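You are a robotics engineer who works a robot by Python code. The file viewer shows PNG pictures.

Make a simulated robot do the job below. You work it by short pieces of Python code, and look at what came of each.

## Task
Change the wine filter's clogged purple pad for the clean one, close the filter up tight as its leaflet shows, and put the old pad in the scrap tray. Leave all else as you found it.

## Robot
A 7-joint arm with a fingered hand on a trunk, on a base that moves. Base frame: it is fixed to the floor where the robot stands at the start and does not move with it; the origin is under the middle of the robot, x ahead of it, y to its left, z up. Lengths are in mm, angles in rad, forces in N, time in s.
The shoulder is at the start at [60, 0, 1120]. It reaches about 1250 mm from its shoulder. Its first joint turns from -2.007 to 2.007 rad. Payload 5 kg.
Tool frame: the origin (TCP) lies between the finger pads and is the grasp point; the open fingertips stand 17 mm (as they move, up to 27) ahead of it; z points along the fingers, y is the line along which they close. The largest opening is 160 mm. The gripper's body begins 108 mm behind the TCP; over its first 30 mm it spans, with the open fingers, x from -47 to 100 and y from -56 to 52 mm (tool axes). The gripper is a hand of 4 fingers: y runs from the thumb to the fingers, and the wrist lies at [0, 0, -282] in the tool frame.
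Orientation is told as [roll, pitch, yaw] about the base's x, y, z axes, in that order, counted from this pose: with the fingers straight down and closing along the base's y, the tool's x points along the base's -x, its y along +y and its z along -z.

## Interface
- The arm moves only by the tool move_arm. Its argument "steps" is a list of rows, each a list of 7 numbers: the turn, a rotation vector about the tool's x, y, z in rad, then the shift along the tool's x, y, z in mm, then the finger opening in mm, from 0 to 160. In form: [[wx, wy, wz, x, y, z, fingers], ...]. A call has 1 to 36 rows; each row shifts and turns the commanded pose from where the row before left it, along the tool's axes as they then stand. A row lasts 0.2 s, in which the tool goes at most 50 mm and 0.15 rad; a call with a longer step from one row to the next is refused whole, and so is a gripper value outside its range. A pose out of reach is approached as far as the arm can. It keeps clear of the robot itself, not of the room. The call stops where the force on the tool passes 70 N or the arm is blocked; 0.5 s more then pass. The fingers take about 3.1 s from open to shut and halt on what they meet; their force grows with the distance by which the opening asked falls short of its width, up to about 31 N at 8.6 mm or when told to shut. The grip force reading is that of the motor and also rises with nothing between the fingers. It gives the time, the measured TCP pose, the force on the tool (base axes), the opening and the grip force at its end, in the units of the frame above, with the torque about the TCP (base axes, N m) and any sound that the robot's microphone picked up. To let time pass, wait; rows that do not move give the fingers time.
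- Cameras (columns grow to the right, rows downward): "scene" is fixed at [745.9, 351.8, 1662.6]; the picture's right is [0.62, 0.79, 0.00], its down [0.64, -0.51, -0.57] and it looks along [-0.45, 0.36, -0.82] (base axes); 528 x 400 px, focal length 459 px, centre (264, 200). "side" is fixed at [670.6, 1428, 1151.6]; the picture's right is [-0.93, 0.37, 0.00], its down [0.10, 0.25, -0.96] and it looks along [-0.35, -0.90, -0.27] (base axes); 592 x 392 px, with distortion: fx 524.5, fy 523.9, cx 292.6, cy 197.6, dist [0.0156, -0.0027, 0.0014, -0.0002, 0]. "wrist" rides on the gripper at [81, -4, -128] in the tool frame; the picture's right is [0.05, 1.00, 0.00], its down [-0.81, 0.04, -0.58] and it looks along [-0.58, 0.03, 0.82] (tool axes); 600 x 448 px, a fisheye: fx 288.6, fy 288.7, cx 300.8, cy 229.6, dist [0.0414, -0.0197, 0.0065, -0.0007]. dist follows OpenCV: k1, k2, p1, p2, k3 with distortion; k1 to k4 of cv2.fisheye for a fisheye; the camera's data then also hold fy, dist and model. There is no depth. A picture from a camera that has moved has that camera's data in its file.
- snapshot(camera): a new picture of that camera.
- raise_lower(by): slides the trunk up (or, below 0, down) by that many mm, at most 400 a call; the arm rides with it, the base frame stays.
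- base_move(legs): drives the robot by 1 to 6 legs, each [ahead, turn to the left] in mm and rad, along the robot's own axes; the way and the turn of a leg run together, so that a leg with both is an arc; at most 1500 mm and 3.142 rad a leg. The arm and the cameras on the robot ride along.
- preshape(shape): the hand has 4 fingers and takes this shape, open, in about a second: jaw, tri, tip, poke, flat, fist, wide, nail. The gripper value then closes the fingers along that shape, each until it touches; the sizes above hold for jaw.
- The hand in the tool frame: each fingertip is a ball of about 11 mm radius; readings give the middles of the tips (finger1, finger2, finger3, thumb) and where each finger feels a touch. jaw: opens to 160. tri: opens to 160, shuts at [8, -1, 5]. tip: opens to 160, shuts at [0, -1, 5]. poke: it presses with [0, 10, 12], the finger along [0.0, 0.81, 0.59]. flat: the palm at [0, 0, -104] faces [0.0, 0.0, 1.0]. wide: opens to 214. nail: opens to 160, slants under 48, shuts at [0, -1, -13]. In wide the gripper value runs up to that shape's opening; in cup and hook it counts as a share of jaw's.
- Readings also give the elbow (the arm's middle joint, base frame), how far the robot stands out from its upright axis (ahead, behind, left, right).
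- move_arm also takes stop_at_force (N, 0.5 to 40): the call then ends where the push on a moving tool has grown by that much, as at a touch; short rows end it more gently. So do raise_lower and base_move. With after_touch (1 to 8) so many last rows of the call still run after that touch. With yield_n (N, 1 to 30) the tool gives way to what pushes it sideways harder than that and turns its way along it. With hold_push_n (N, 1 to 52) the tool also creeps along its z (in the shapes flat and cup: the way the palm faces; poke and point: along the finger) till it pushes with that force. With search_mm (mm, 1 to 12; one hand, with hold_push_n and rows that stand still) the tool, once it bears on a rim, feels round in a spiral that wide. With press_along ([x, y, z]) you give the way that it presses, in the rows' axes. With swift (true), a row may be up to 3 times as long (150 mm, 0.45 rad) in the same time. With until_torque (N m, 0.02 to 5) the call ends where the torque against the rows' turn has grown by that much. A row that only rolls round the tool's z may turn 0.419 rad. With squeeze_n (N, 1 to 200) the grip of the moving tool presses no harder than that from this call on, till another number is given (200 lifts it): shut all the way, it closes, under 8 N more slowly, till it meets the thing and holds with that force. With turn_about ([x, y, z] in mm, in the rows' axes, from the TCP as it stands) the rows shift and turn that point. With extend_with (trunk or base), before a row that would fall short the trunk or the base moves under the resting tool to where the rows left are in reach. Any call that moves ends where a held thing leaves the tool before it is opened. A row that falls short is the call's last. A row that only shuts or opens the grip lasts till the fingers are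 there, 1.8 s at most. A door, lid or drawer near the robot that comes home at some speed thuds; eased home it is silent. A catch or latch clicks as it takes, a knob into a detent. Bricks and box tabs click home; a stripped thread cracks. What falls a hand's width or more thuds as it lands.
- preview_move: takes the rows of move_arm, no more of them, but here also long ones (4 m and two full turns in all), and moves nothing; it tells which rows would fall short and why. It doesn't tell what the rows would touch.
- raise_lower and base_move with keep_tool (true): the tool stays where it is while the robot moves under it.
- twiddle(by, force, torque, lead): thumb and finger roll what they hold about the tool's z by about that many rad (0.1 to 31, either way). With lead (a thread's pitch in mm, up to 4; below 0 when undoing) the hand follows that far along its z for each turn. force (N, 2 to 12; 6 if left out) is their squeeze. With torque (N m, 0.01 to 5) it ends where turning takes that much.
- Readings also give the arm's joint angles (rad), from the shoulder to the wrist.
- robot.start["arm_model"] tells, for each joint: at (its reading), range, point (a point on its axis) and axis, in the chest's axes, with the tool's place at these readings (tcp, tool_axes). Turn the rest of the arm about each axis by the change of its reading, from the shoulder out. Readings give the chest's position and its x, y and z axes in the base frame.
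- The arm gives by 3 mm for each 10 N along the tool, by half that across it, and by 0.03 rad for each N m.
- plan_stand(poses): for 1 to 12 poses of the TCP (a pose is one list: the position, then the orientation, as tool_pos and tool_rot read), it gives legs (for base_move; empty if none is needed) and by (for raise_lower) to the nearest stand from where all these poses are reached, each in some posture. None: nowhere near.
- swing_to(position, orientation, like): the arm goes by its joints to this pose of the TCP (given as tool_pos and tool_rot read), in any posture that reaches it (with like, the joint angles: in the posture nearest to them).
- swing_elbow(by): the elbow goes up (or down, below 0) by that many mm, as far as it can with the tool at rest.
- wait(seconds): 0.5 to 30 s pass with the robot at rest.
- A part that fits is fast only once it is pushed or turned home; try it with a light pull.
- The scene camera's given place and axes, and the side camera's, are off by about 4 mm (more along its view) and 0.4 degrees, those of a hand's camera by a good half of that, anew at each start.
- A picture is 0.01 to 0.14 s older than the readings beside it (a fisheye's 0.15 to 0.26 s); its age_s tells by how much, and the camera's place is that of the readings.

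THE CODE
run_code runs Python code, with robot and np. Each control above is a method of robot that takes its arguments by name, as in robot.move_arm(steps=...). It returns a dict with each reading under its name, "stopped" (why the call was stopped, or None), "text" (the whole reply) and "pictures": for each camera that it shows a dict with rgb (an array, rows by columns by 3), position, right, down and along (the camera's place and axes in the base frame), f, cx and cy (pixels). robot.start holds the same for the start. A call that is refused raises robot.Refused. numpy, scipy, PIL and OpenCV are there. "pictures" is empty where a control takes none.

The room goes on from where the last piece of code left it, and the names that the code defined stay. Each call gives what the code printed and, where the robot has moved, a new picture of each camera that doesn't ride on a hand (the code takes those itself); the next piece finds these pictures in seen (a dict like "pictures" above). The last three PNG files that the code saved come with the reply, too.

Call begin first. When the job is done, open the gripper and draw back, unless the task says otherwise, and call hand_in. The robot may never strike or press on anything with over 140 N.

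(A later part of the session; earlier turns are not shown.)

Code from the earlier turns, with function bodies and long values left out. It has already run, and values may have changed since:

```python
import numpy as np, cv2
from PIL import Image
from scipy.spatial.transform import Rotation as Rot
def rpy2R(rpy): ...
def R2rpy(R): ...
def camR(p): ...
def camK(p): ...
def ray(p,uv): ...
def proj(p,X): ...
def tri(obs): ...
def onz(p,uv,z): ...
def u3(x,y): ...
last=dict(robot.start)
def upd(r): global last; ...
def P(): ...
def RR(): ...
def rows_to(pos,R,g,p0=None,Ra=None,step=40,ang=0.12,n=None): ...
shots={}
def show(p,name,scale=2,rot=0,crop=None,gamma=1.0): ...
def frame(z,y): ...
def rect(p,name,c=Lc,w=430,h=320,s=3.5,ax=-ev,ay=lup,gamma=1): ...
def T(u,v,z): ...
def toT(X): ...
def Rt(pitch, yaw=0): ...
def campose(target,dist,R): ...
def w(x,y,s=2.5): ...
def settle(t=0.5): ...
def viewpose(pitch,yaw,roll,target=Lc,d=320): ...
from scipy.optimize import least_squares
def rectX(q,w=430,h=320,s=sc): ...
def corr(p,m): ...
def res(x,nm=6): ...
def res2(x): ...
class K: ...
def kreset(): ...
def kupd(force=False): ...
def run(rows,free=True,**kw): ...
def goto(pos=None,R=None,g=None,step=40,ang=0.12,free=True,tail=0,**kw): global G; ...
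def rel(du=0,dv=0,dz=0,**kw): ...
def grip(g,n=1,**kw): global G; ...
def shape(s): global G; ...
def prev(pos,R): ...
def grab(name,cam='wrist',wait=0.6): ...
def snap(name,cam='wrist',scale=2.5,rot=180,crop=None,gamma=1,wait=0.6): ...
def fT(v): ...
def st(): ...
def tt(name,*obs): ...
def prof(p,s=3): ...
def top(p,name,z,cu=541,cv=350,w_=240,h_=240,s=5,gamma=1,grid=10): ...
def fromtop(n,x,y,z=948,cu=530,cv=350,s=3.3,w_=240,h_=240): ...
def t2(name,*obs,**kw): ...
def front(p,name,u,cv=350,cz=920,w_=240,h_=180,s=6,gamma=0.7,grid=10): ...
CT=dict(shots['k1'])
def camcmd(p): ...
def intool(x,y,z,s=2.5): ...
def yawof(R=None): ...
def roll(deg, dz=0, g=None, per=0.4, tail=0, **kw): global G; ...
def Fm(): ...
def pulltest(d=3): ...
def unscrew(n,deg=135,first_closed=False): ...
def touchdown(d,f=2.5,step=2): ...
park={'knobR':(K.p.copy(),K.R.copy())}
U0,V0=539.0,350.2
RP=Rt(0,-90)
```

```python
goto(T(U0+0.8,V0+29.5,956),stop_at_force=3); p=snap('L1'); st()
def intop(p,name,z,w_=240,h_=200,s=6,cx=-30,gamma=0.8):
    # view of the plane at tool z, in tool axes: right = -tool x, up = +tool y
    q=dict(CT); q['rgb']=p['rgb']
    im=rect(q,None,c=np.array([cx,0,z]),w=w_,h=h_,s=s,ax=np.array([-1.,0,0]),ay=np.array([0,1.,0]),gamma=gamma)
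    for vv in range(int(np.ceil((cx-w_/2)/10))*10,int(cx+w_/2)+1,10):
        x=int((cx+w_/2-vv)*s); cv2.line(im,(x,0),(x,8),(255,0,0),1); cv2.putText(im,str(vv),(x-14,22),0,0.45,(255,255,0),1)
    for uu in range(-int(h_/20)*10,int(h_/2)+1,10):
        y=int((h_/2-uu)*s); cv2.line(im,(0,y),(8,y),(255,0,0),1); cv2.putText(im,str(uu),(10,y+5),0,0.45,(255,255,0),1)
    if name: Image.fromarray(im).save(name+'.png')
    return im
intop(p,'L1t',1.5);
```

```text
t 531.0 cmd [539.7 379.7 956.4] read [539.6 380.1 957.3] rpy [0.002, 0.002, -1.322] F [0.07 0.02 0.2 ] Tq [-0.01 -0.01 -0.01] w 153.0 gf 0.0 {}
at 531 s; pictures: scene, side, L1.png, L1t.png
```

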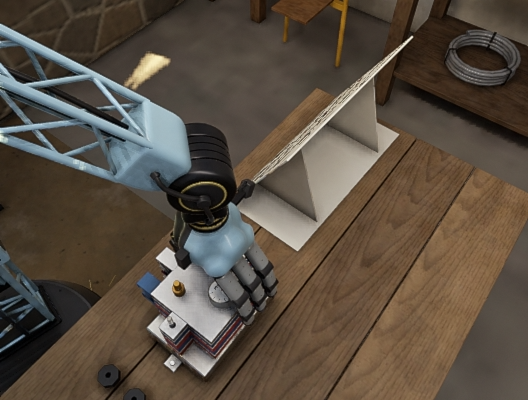

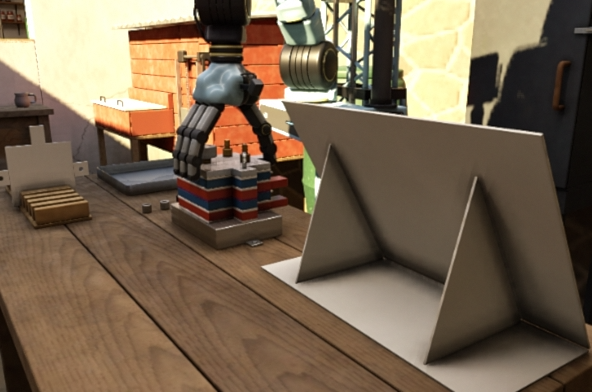

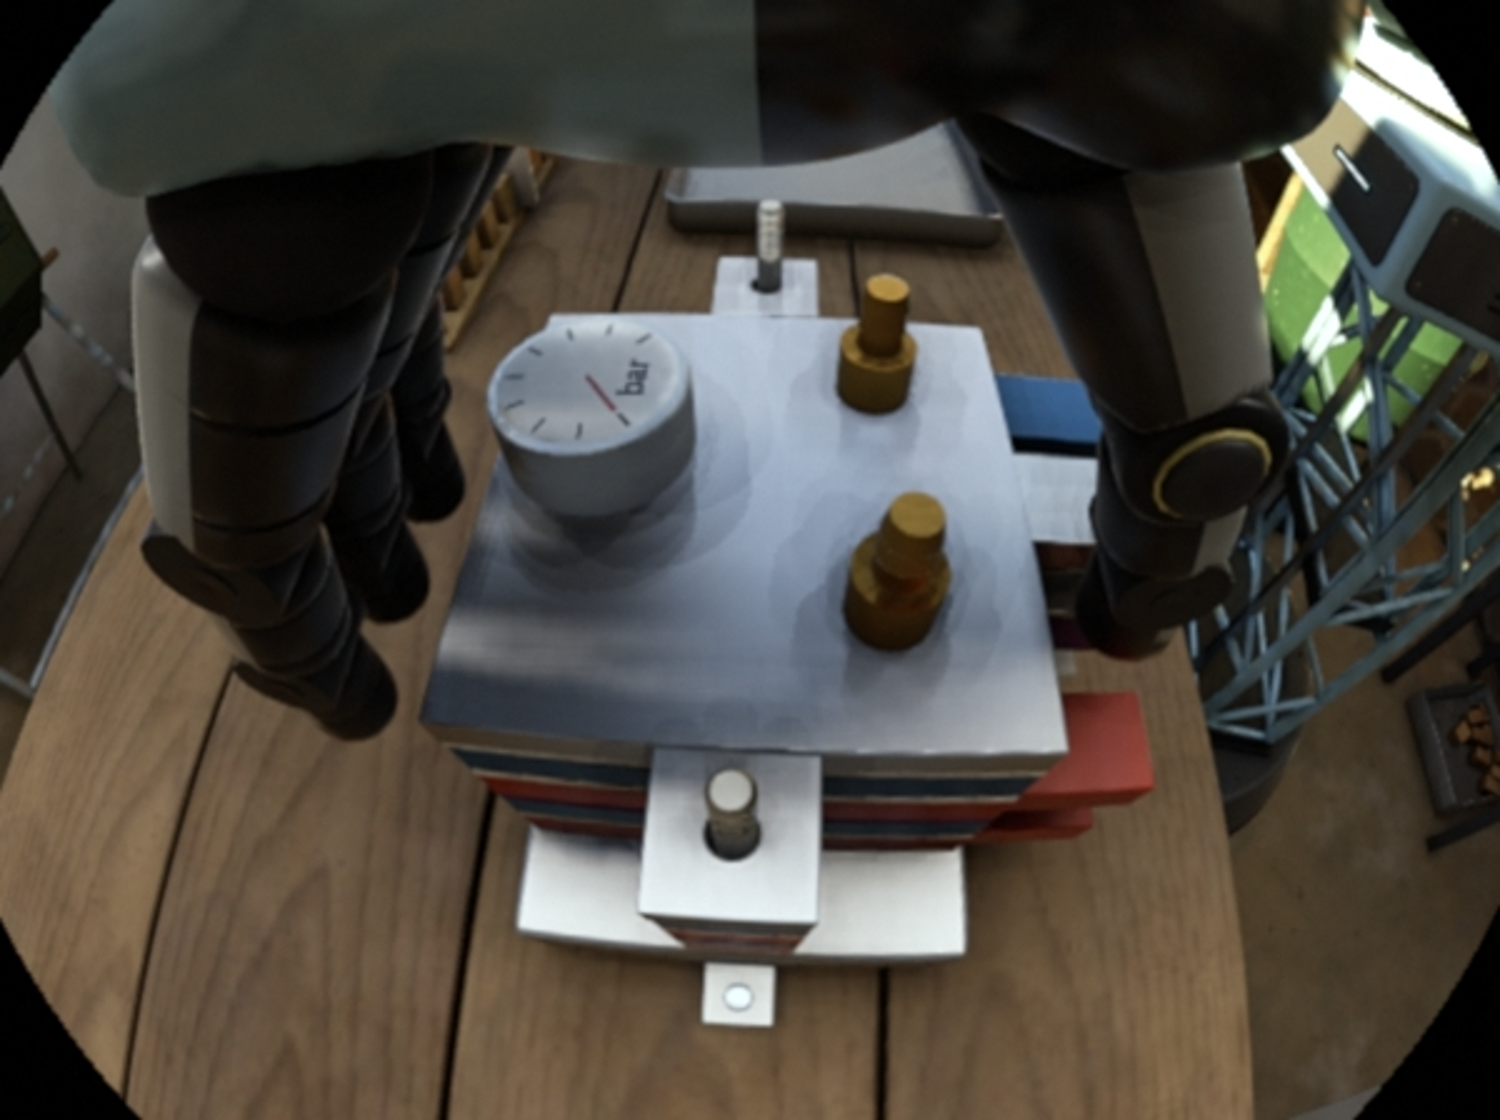

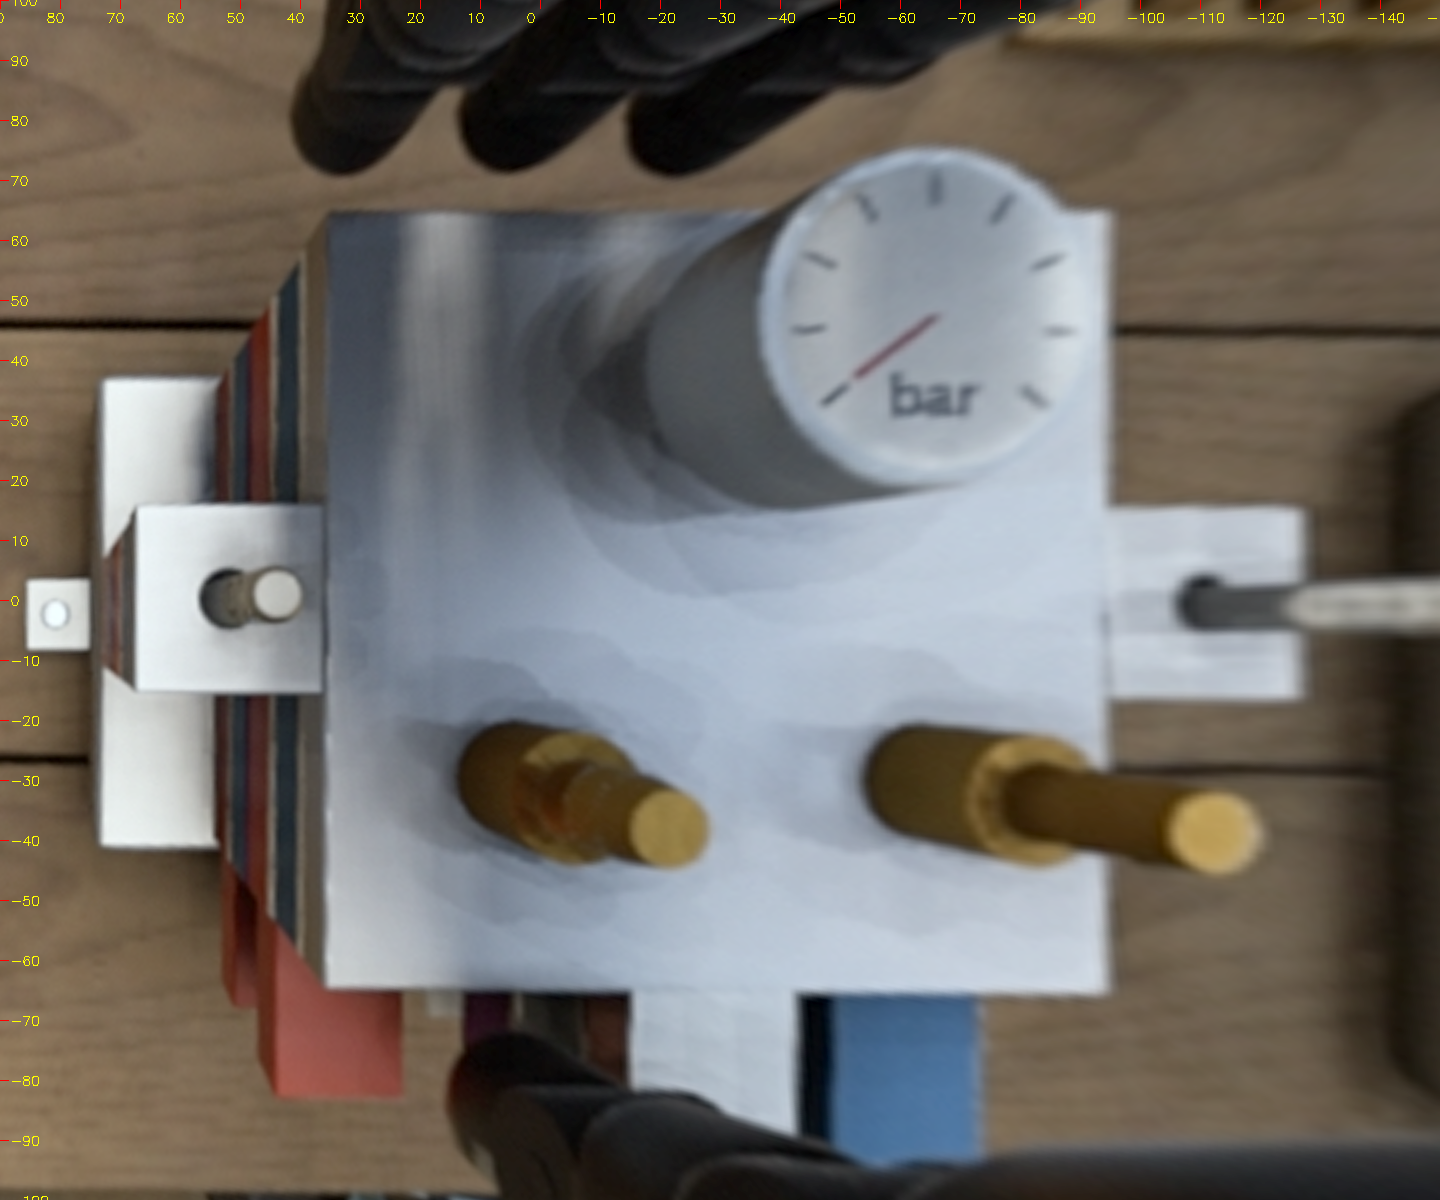

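```python
grip(136); grip(0,squeeze_n=200); settle(0.5); st(); print(last['fingertips'])
p=grab('L2'); 
rel(dz=8,step=2,stop_at_force=15); settle(0.5); st(); print(last['fingertips'])
p=snap('L3'); intop(p,'L3t',1.5);
```

```text
t 533.7 cmd [539.7 379.7 956.4] read [539.7 380.2 957.5] rpy [0.002, 0.002, -1.322] F [-0.07 -0.17  1.35] Tq [-0.01 -0.02  0.01] w 120.5 gf 30.9 {'touch': [[29.9, 66.2, 6.9], [0.4, 66.1, 6.5], [-29.3, 65.8, 6.6], [0.1, -65.7, 3.1]]}
[[30.5, 70.1, 6.2], [-0.4, 69.9, 6.5], [-30.5, 69.6, 6.3], [0.4, -72.0, 5.1]]
t 536.0 cmd [539.9 380.1 963.8] read [540.3 381.2 962. ] rpy [0.003, 0.007, -1.324] F [-0.41 -1.   -7.47] Tq [ 0.17 -0.01 -0.05] w 114.1 gf 30.8 {'touch': [[29.8, 65.2, 6.5], [-0.4, 63.7, 6.3], [-30.1, 64.0, 6.5], [0.1, -67.8, 4.1]]}
[[30.0, 68.4, 5.8], [0.1, 67.5, 5.6], [-30.0, 67.7, 6.3], [-0.2, -73.6, 4.3]]
at 537 s; pictures: scene, side, L3.png, L3t.png
```

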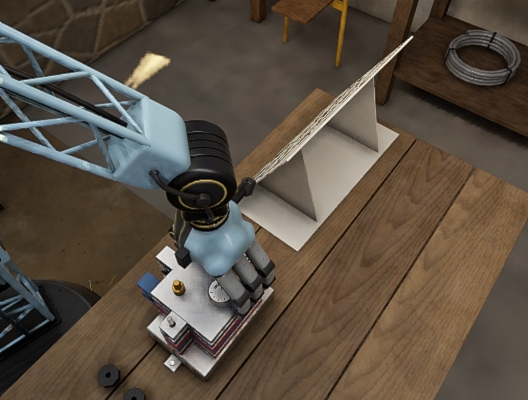

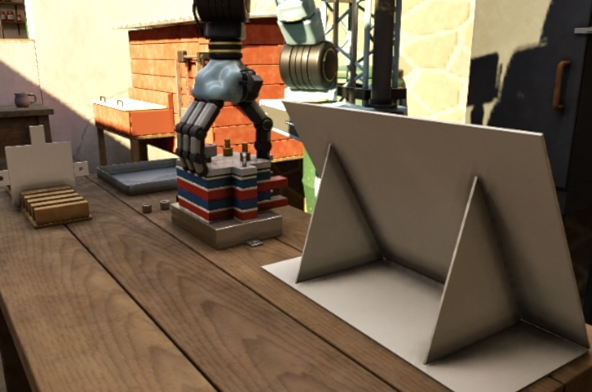

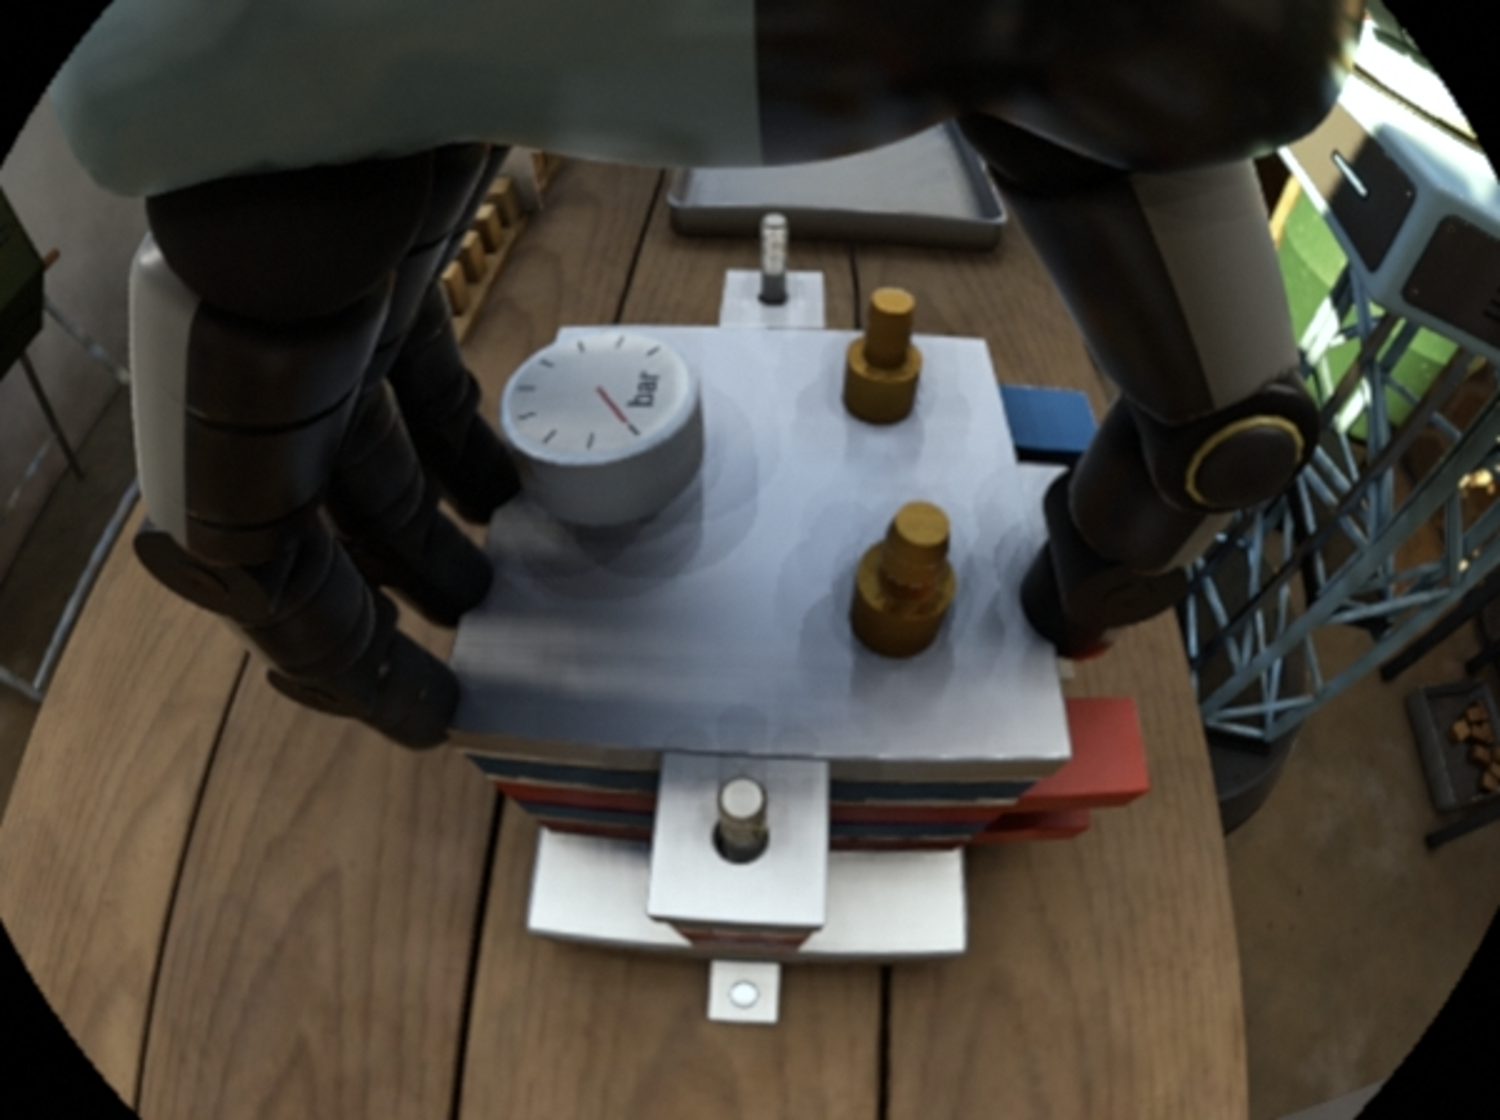

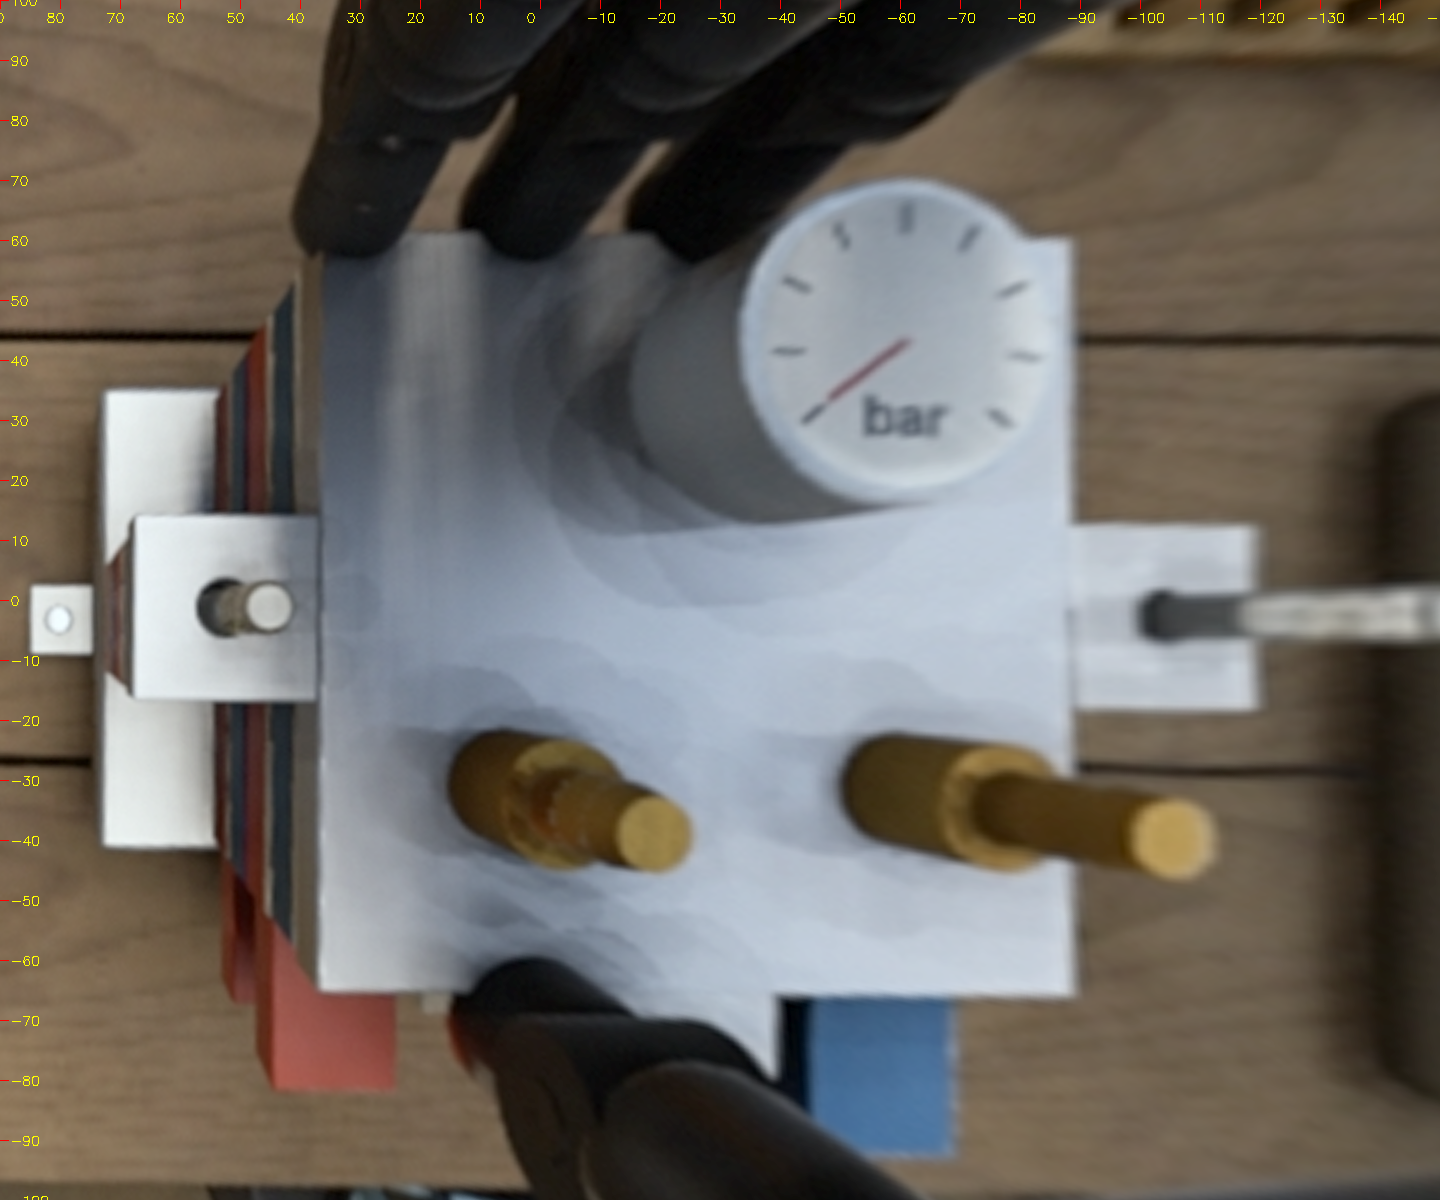

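```python
def sidecrop(name,box=(165,110,295,230),s=9,cam='side'):
    p=robot.snapshot(camera=cam)['pictures'][cam]; shots[name]=p; show(p,name,s,0,box,gamma=0.7)
sidecrop('sd')
intop(shots['L2'],'L2t',1.5);
settle(2); st(); print(last['fingertips'])
```

```text
t 538.6 cmd [539.9 380.1 963.8] read [540.3 381.2 962. ] rpy [0.003, 0.007, -1.324] F [-0.22 -1.75 -7.04] Tq [ 0.15 -0.01 -0.06] w 114.1 gf 30.9 {'touch': [[29.9, 64.5, 6.2], [-0.6, 64.1, 6.0], [-29.9, 63.9, 5.5], [-0.5, -68.5, 4.1]]}
[[30.0, 68.4, 5.8], [0.1, 67.5, 5.6], [-30.0, 67.7, 6.3], [-0.2, -73.6, 4.3]]
at 539 s; pictures: scene, side, sd.png, L2t.png
```

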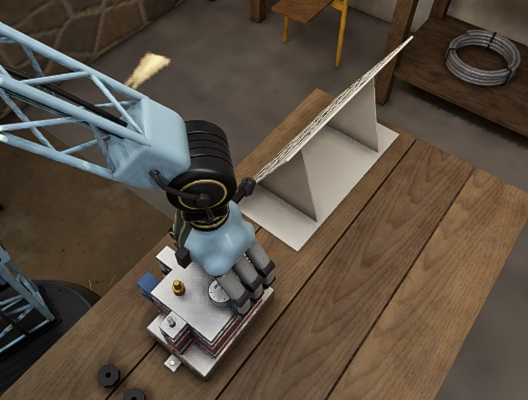

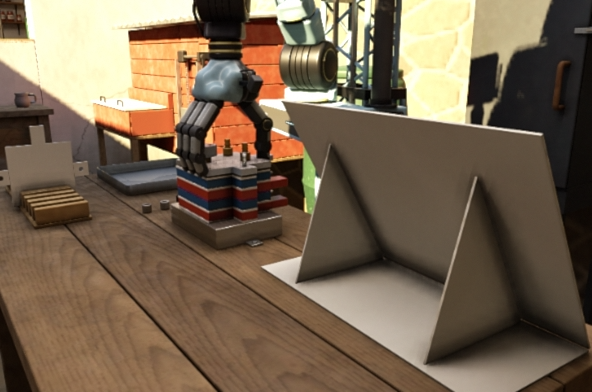

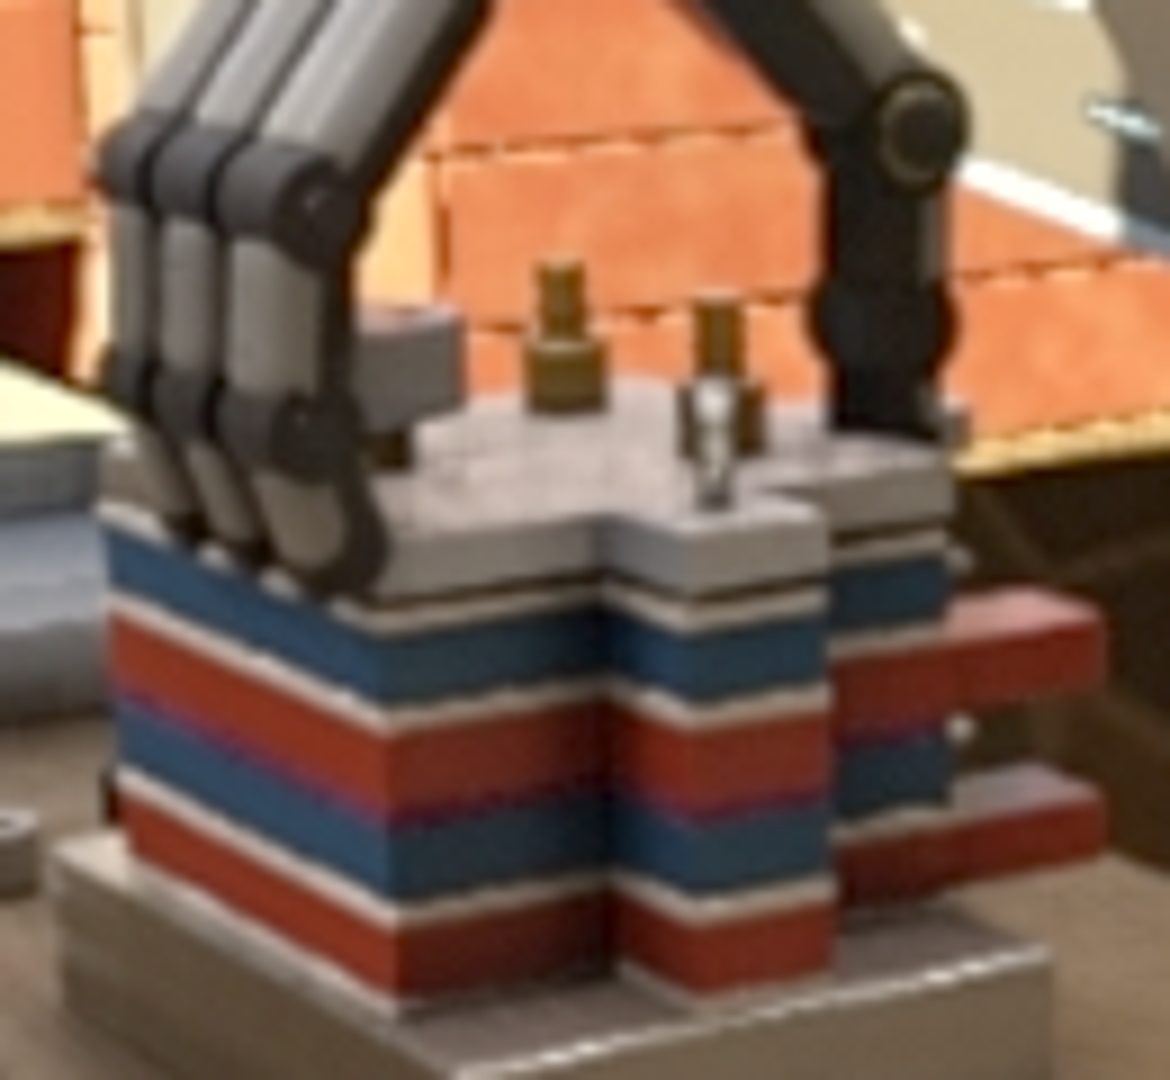

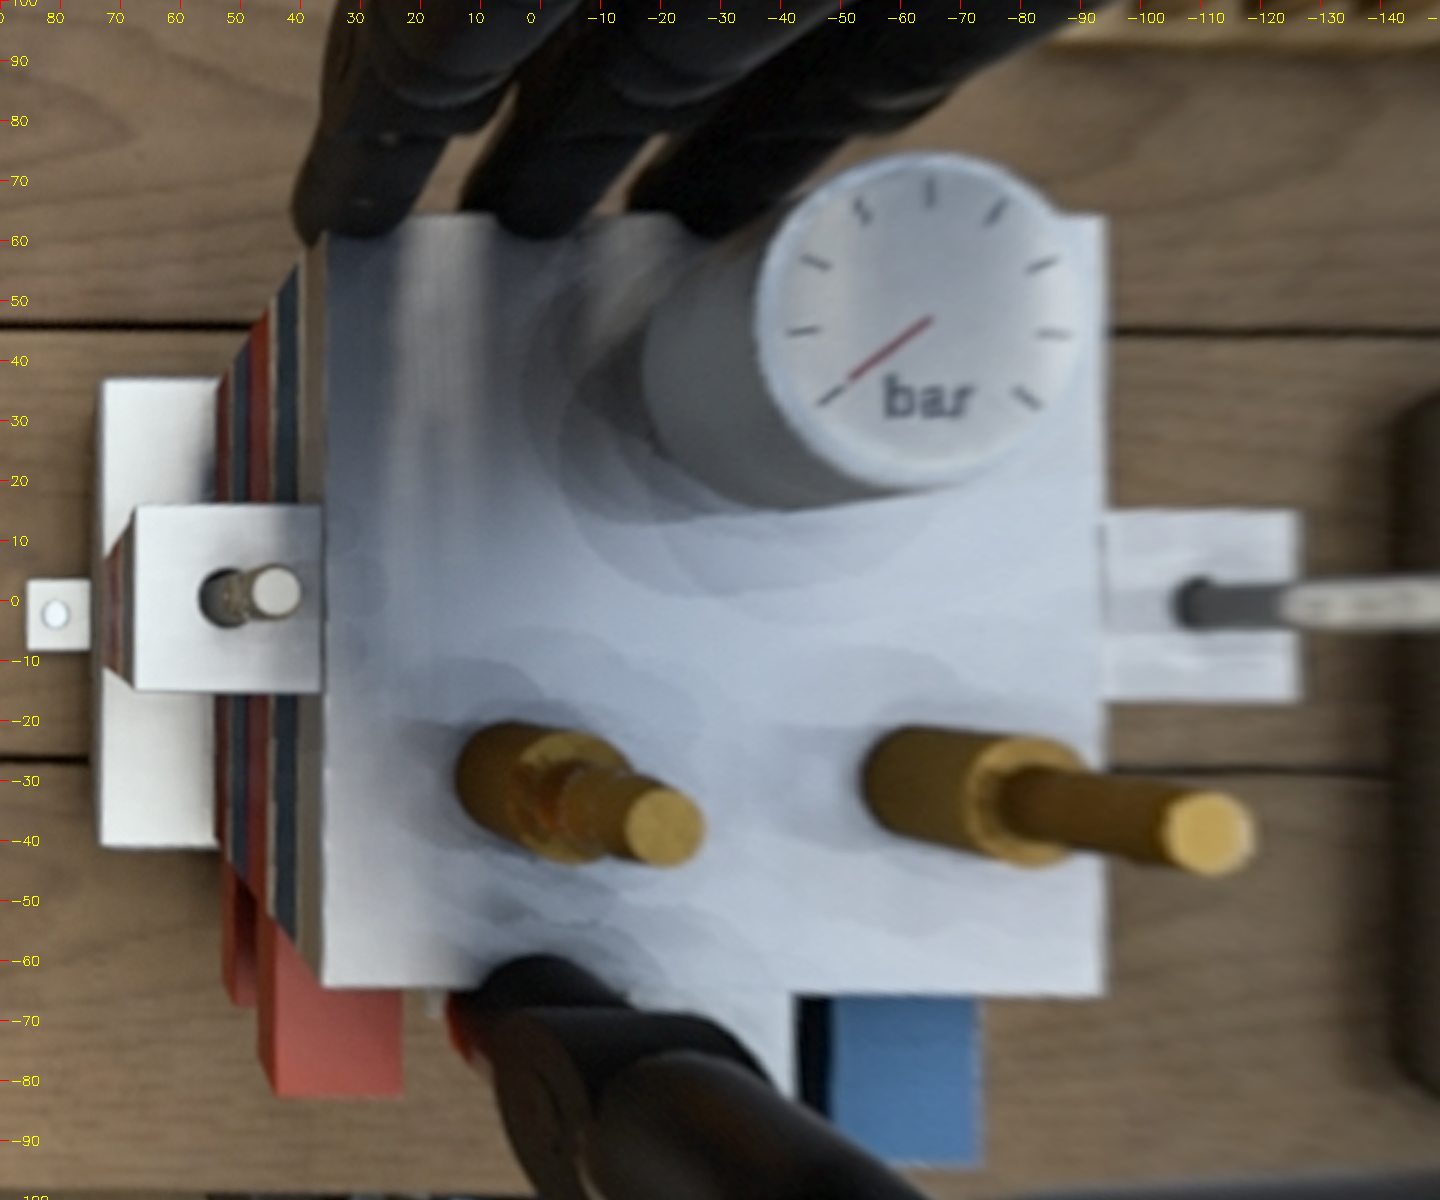

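```python
from scipy.ndimage import map_coordinates, gaussian_filter
def seg(a,b,n=None,trim=2):
    a=np.array(a,float);b=np.array(b,float);L=np.linalg.norm(b-a);d=(b-a)/L
    n=n or max(2,int(L/3)); return [(a+d*t,d) for t in np.linspace(trim,L-trim,n)]
def circ(c,r,a0=0,a1=360,n=16):
    return [(np.array([c[0]+r*np.cos(t),c[1]+r*np.sin(t),c[2]]),np.array([-np.sin(t),np.cos(t),0])) for t in np.radians(np.linspace(a0,a1,n,endpoint=False))]
def outline(parts=None):
    # object frame = tool-like axes: x along +v, y along +u, z down, top face z=0
    E={'rear':seg([-65,65,0],[65,65,0]),
       'Lr':seg([65,65,0],[65,16,0]),'Lf':seg([65,-16,0],[65,-65,0]),
       'Rr':seg([-65,65,0],[-65,16,0]),'Rf':seg([-65,-16,0],[-65,-65,0]),
       'earL':seg([65,16,0],[97,16,0])+seg([97,16,0],[97,-16,0])+seg([97,-16,0],[65,-16,0]),
       'earR':seg([-65,16,0],[-97,16,0])+seg([-97,16,0],[-97,-16,0])+seg([-97,-16,0],[-65,-16,0]),
       'frontL':seg([14,-65,0],[65,-65,0]),'frontR':seg([-65,-65,0],[-14,-65,0])}
    return sum([E[k] for k in (parts or E)],[])
def fitedges(cam,rgb,model,t0,R0_,iters=(5,3,2,1.5),name=None,prior=None,verbose=True,thr=3):
    g=gaussian_filter(np.sqrt(rgb.astype(float)/255)*255,(0.6,0.6,0))
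    X=np.array([m[0] for m in model]);Dd=np.array([m[1] for m in model])
    t=np.array(t0,float);R=R0_.copy()
    for rng in iters:
        uv=proj(cam,X@R.T+t); tg=proj(cam,(X+Dd*0.5)@R.T+t)-uv; tg/=np.linalg.norm(tg,axis=1)[:,None]; nn=np.c_[-tg[:,1],tg[:,0]]
        ss=np.arange(-rng-.5,rng+.51,0.1); 
        prof_=0
        for k in(-1,0,1):
            q=uv[:,None,:]+ss[None,:,None]*nn[:,None,:]+k*tg[:,None,:]
            prof_=prof_+np.stack([map_coordinates(g[...,c],[q[...,1],q[...,0]],order=3,mode='nearest') for c in range(3)],-1)/3
        gr=np.linalg.norm(prof_[:,10:]-prof_[:,:-10],axis=2)/np.sqrt(3); sm=ss[5:-5]
        j=gr.argmax(1); ok=(j>0)&(j<len(sm)-1)&(gr.max(1)>thr)
        tgt=uv+sm[j][:,None]*nn
        def f(x):
            Rn=Rot.from_rotvec(x[:3]).as_matrix()@R
            e=((proj(cam,X@Rn.T+t+x[3:])-tgt)*nn).sum(1)[ok]
            if prior is not None:
                e=np.r_[e,0.3*np.r_[Rot.from_matrix(Rn@R0_.T).as_rotvec(),t+x[3:]-t0]/np.array(prior)]
            return e
        s=least_squares(f,np.zeros(6),loss='cauchy',f_scale=0.4,x_scale=[.01]*3+[1]*3)
        R=Rot.from_rotvec(s.x[:3]).as_matrix()@R; t=t+s.x[3:]
    e=s.fun[:ok.sum()]
    if verbose: print('fit t',t.round(2),'rv',Rot.from_matrix(R).as_rotvec().round(4),'inl',(abs(e)<0.5).sum(),'/',len(X),'med',np.median(abs(e)).round(2))
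    if name:
        uv=proj(cam,X@R.T+t); x0,y0=np.maximum(uv.min(0)-15,0).astype(int); x1,y1=(uv.max(0)+15).astype(int)
        s_=max(2,int(1200/max(x1-x0,y1-y0))); im=cv2.resize(np.ascontiguousarray((255*(rgb/255.)**.7).astype(np.uint8)[y0:y1,x0:x1]),None,fx=s_,fy=s_,interpolation=cv2.INTER_CUBIC)
        for a in uv: cv2.circle(im,(int((a[0]-x0+.5)*s_),int((a[1]-y0+.5)*s_)),1,(255,0,0),-1)
        Image.fromarray(im[::-1,::-1] if cam.get('model')=='fisheye' else im).save(name+'.png')
    return t,R
I3=np.eye(3)
MO=outline()
t1,R1=fitedges(CT,shots['L1']['rgb'],MO,[-29.7,0,1.5],I3)
t2_,R2=fitedges(CT,shots['L2']['rgb'],MO,[-29.7,0,1.5],I3)
t3,R3=fitedges(CT,shots['L3']['rgb'],MO,[-29.7,-2,5],I3,name='fit')
t3,R3=fitedges(CT,grab('t')['rgb'],MO,t3,R3)
```

```text
fit t [-29.47  -0.16   1.55] rv [ 0.0022 -0.0048  0.0048] inl 139 / 201 med 0.2
fit t [-29.43  -0.31   2.23] rv [ 0.007  -0.0078  0.0082] inl 128 / 201 med 0.2
fit t [-29.41  -2.     5.24] rv [0.0115 0.0082 0.0099] inl 136 / 201 med 0.2
fit t [-29.38  -1.98   5.2 ] rv [0.0118 0.0077 0.0097] inl 135 / 201 med 0.21
at 539 s; pictures: scene, side, fit.png
```

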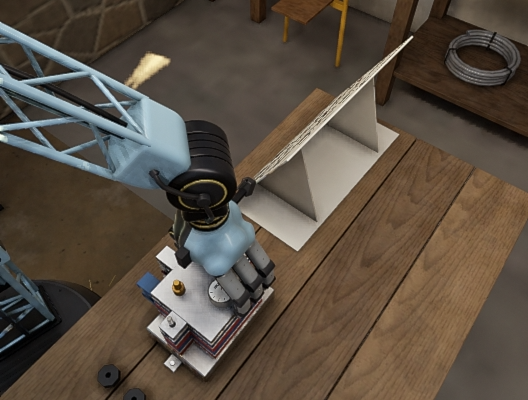

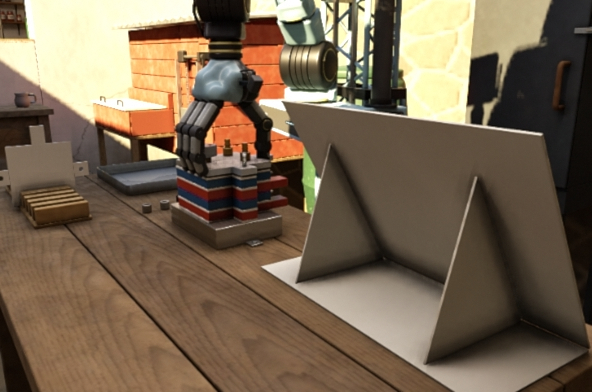

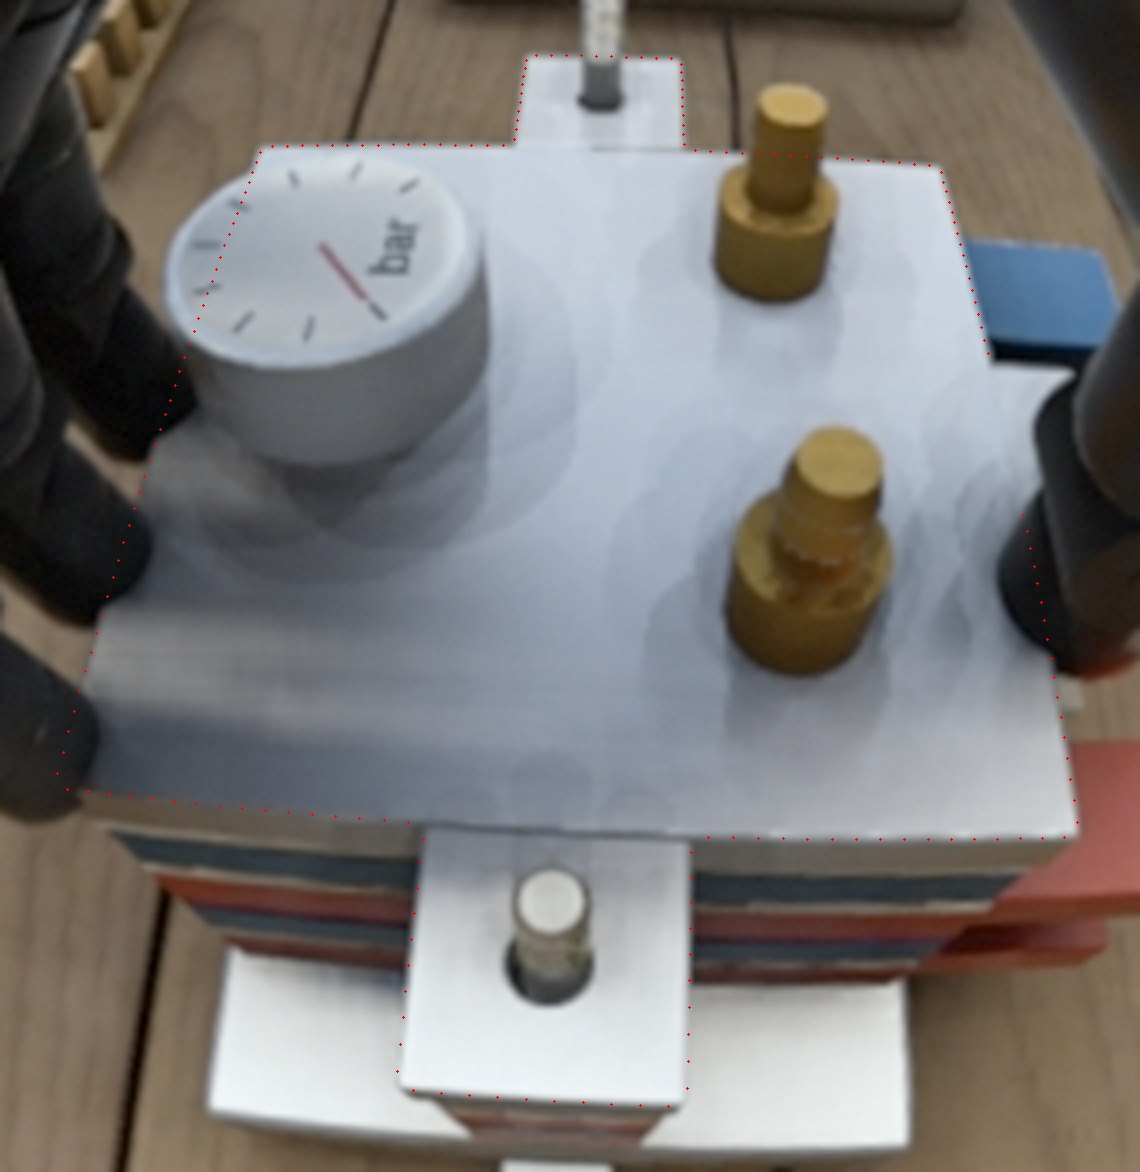

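```python
rel(du=1.0,dz=8,step=2,stop_at_force=6,free=False); settle(0.5); st()
t3,R3=fitedges(CT,grab('t')['rgb'],MO,t3,R3)
for i in range(2):
    run([[0,0,0,0,0,-6,0],[0,0,0,0,0,6,0]]*2,free=False); settle(0.6); st()
    t3,R3=fitedges(CT,grab('t')['rgb'],MO,t3,R3)
sidecrop('sd'); print(last['fingertips'])
```

```text
t 541.1 cmd [540.9 380.1 971.8] read [539.  381.4 971.2] rpy [0.004, 0.003, -1.32] F [-4.9  -2.6  -4.79] Tq [ 0.11 -0.03  0.02] w 108.3 gf 30.9 {'touch': [[31.6, 64.9, 16.8], [-0.1, 65.6, 17.3], [-31.0, 59.0, 4.1], [0.0, -65.7, 5.3]]}
fit t [-29.44   0.43   9.92] rv [ 0.0853 -0.007   0.0089] inl 138 / 201 med 0.19
t 543.5 cmd [540.9 380.1 971.8] read [538.6 379.  971.8] rpy [-0.003, 0.008, -1.321] F [-7.63 -1.22 -4.64] Tq [0.16 0.08 0.03] w 106.8 gf 30.9 {'touch': [[32.0, 65.1, 18.4], [1.6, 65.0, 19.0], [-29.8, 58.5, 1.9], [-0.2, -65.4, 5.1]]}
fit t [-29.42   0.29  10.34] rv [ 0.0862 -0.0049  0.0094] inl 138 / 201 med 0.18
t 545.8 cmd [540.9 380.1 971.8] read [538.4 379.2 971.6] rpy [0.0, 0.004, -1.322] F [-6.17 -3.04 -5.22] Tq [ 0.12  0.02 -0.04] w 106.8 gf 30.3 {'touch': [[31.7, 65.1, 18.8], [1.4, 65.9, 18.3], [-30.1, 59.2, 1.7], [0.0, -64.8, 5.3]]}
fit t [-29.51   0.41  10.59] rv [ 0.0828 -0.0048  0.0093] inl 133 / 201 med 0.18
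[[29.7, 62.3, 7.2], [-0.2, 63.3, 6.6], [-30.3, 63.2, 6.6], [0.1, -70.5, 4.0]]
at 546 s; pictures: scene, side, sd.png
```

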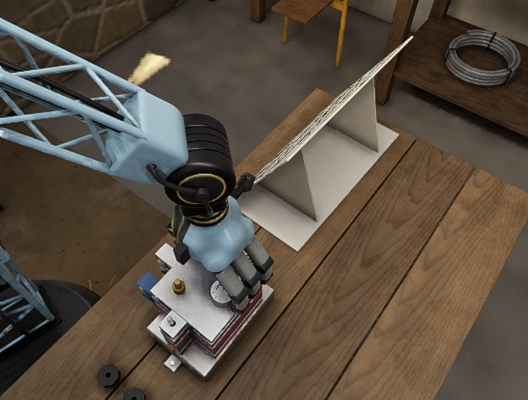

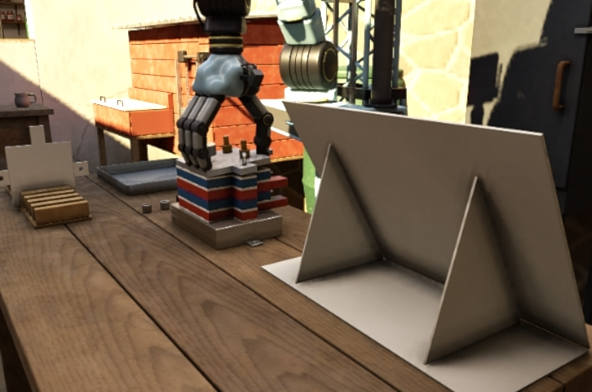

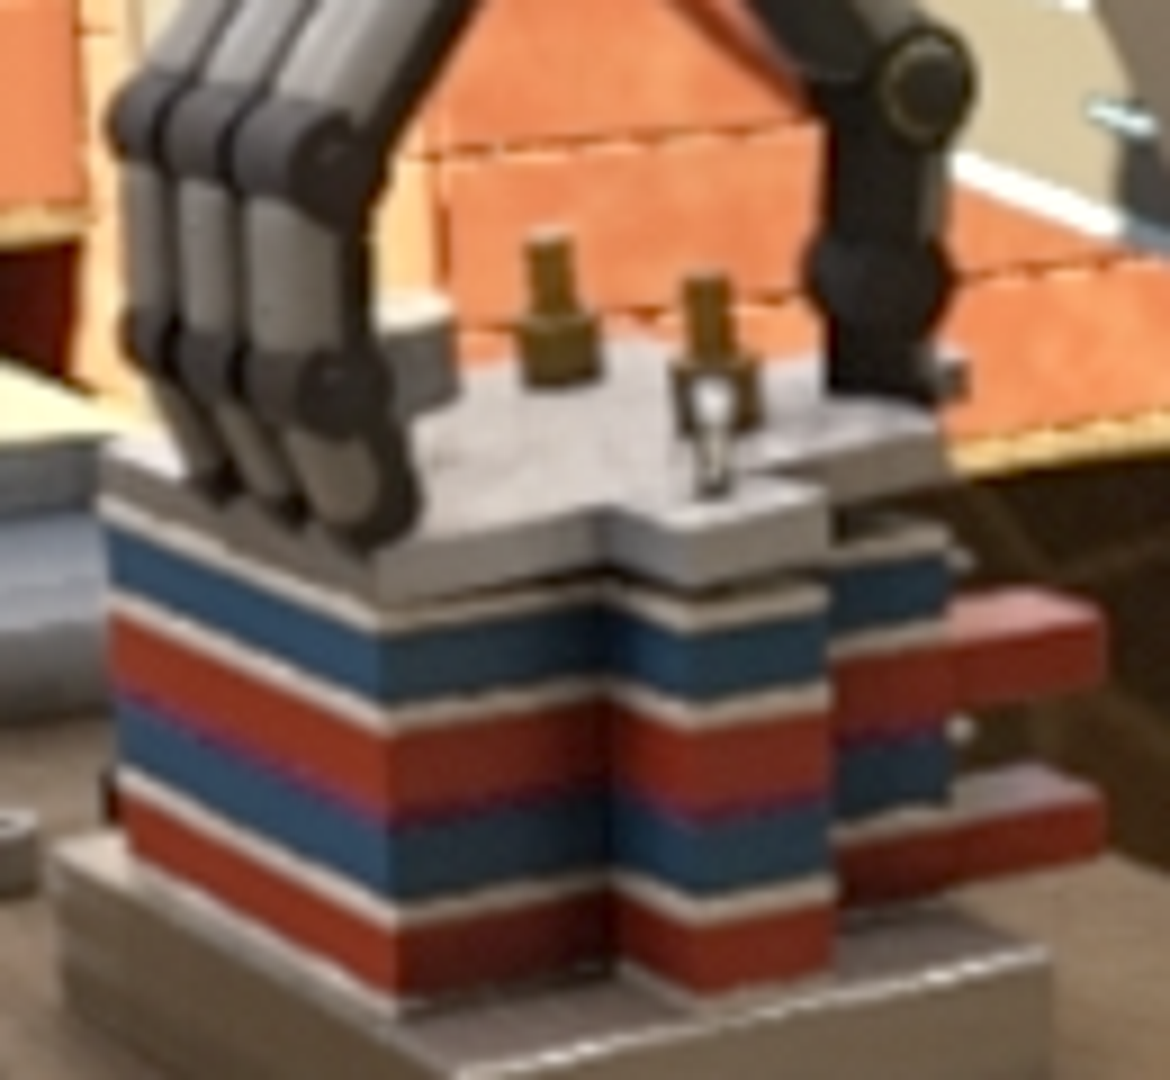

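```python
r=upd(robot.move_arm(steps=[[-0.01,0,0,0,0,0,0]]*8,turn_about=[0,65,16],stop_at_force=10)); print(r['stopped']); kreset(); settle(0.5); st()
grip(118,squeeze_n=200); grip(135); grip(152); st()
rel(dz=25); goto(T(U0+0.8,V0+29.5,990),RP); p=snap('L4'); st()
t3,R3=fitedges(CT,p['rgb'],MO,[-29.5,0,35],I3)
sidecrop('sd')
```

```text
None
t 548.9 cmd [537.8 380.4 966.7] read [537.9 380.4 966.7] rpy [0.077, 0.002, -1.322] F [-4.71 -1.64 -3.66] Tq [0.09 0.19 0.02] w 106.8 gf 30.9 {'touch': [[32.0, 66.3, 17.7], [2.3, 65.5, 17.9], [-30.6, 59.5, 2.1], [-0.2, -64.9, 5.8]]}
t 553.8 cmd [537.8 380.4 966.7] read [537.7 382.3 964.6] rpy [0.077, 0.002, -1.322] F [-0.12  0.03  0.1 ] Tq [ 0.01  0.01 -0.01] w 150.8 gf 0.0 {}
t 555.7 cmd [540.5 380.1 990.3] read [541.9 380.8 990.5] rpy [0.005, 0.0, -1.333] F [-0.01 -0.12 -0.25] Tq [0.   0.01 0.05] w 150.9 gf 0.2 {}
fit t [-27.95  -1.65  34.59] rv [ 0.0049 -0.0021 -0.0011] inl 149 / 201 med 0.23
at 556 s; pictures: scene, side, L4.png, sd.png
```

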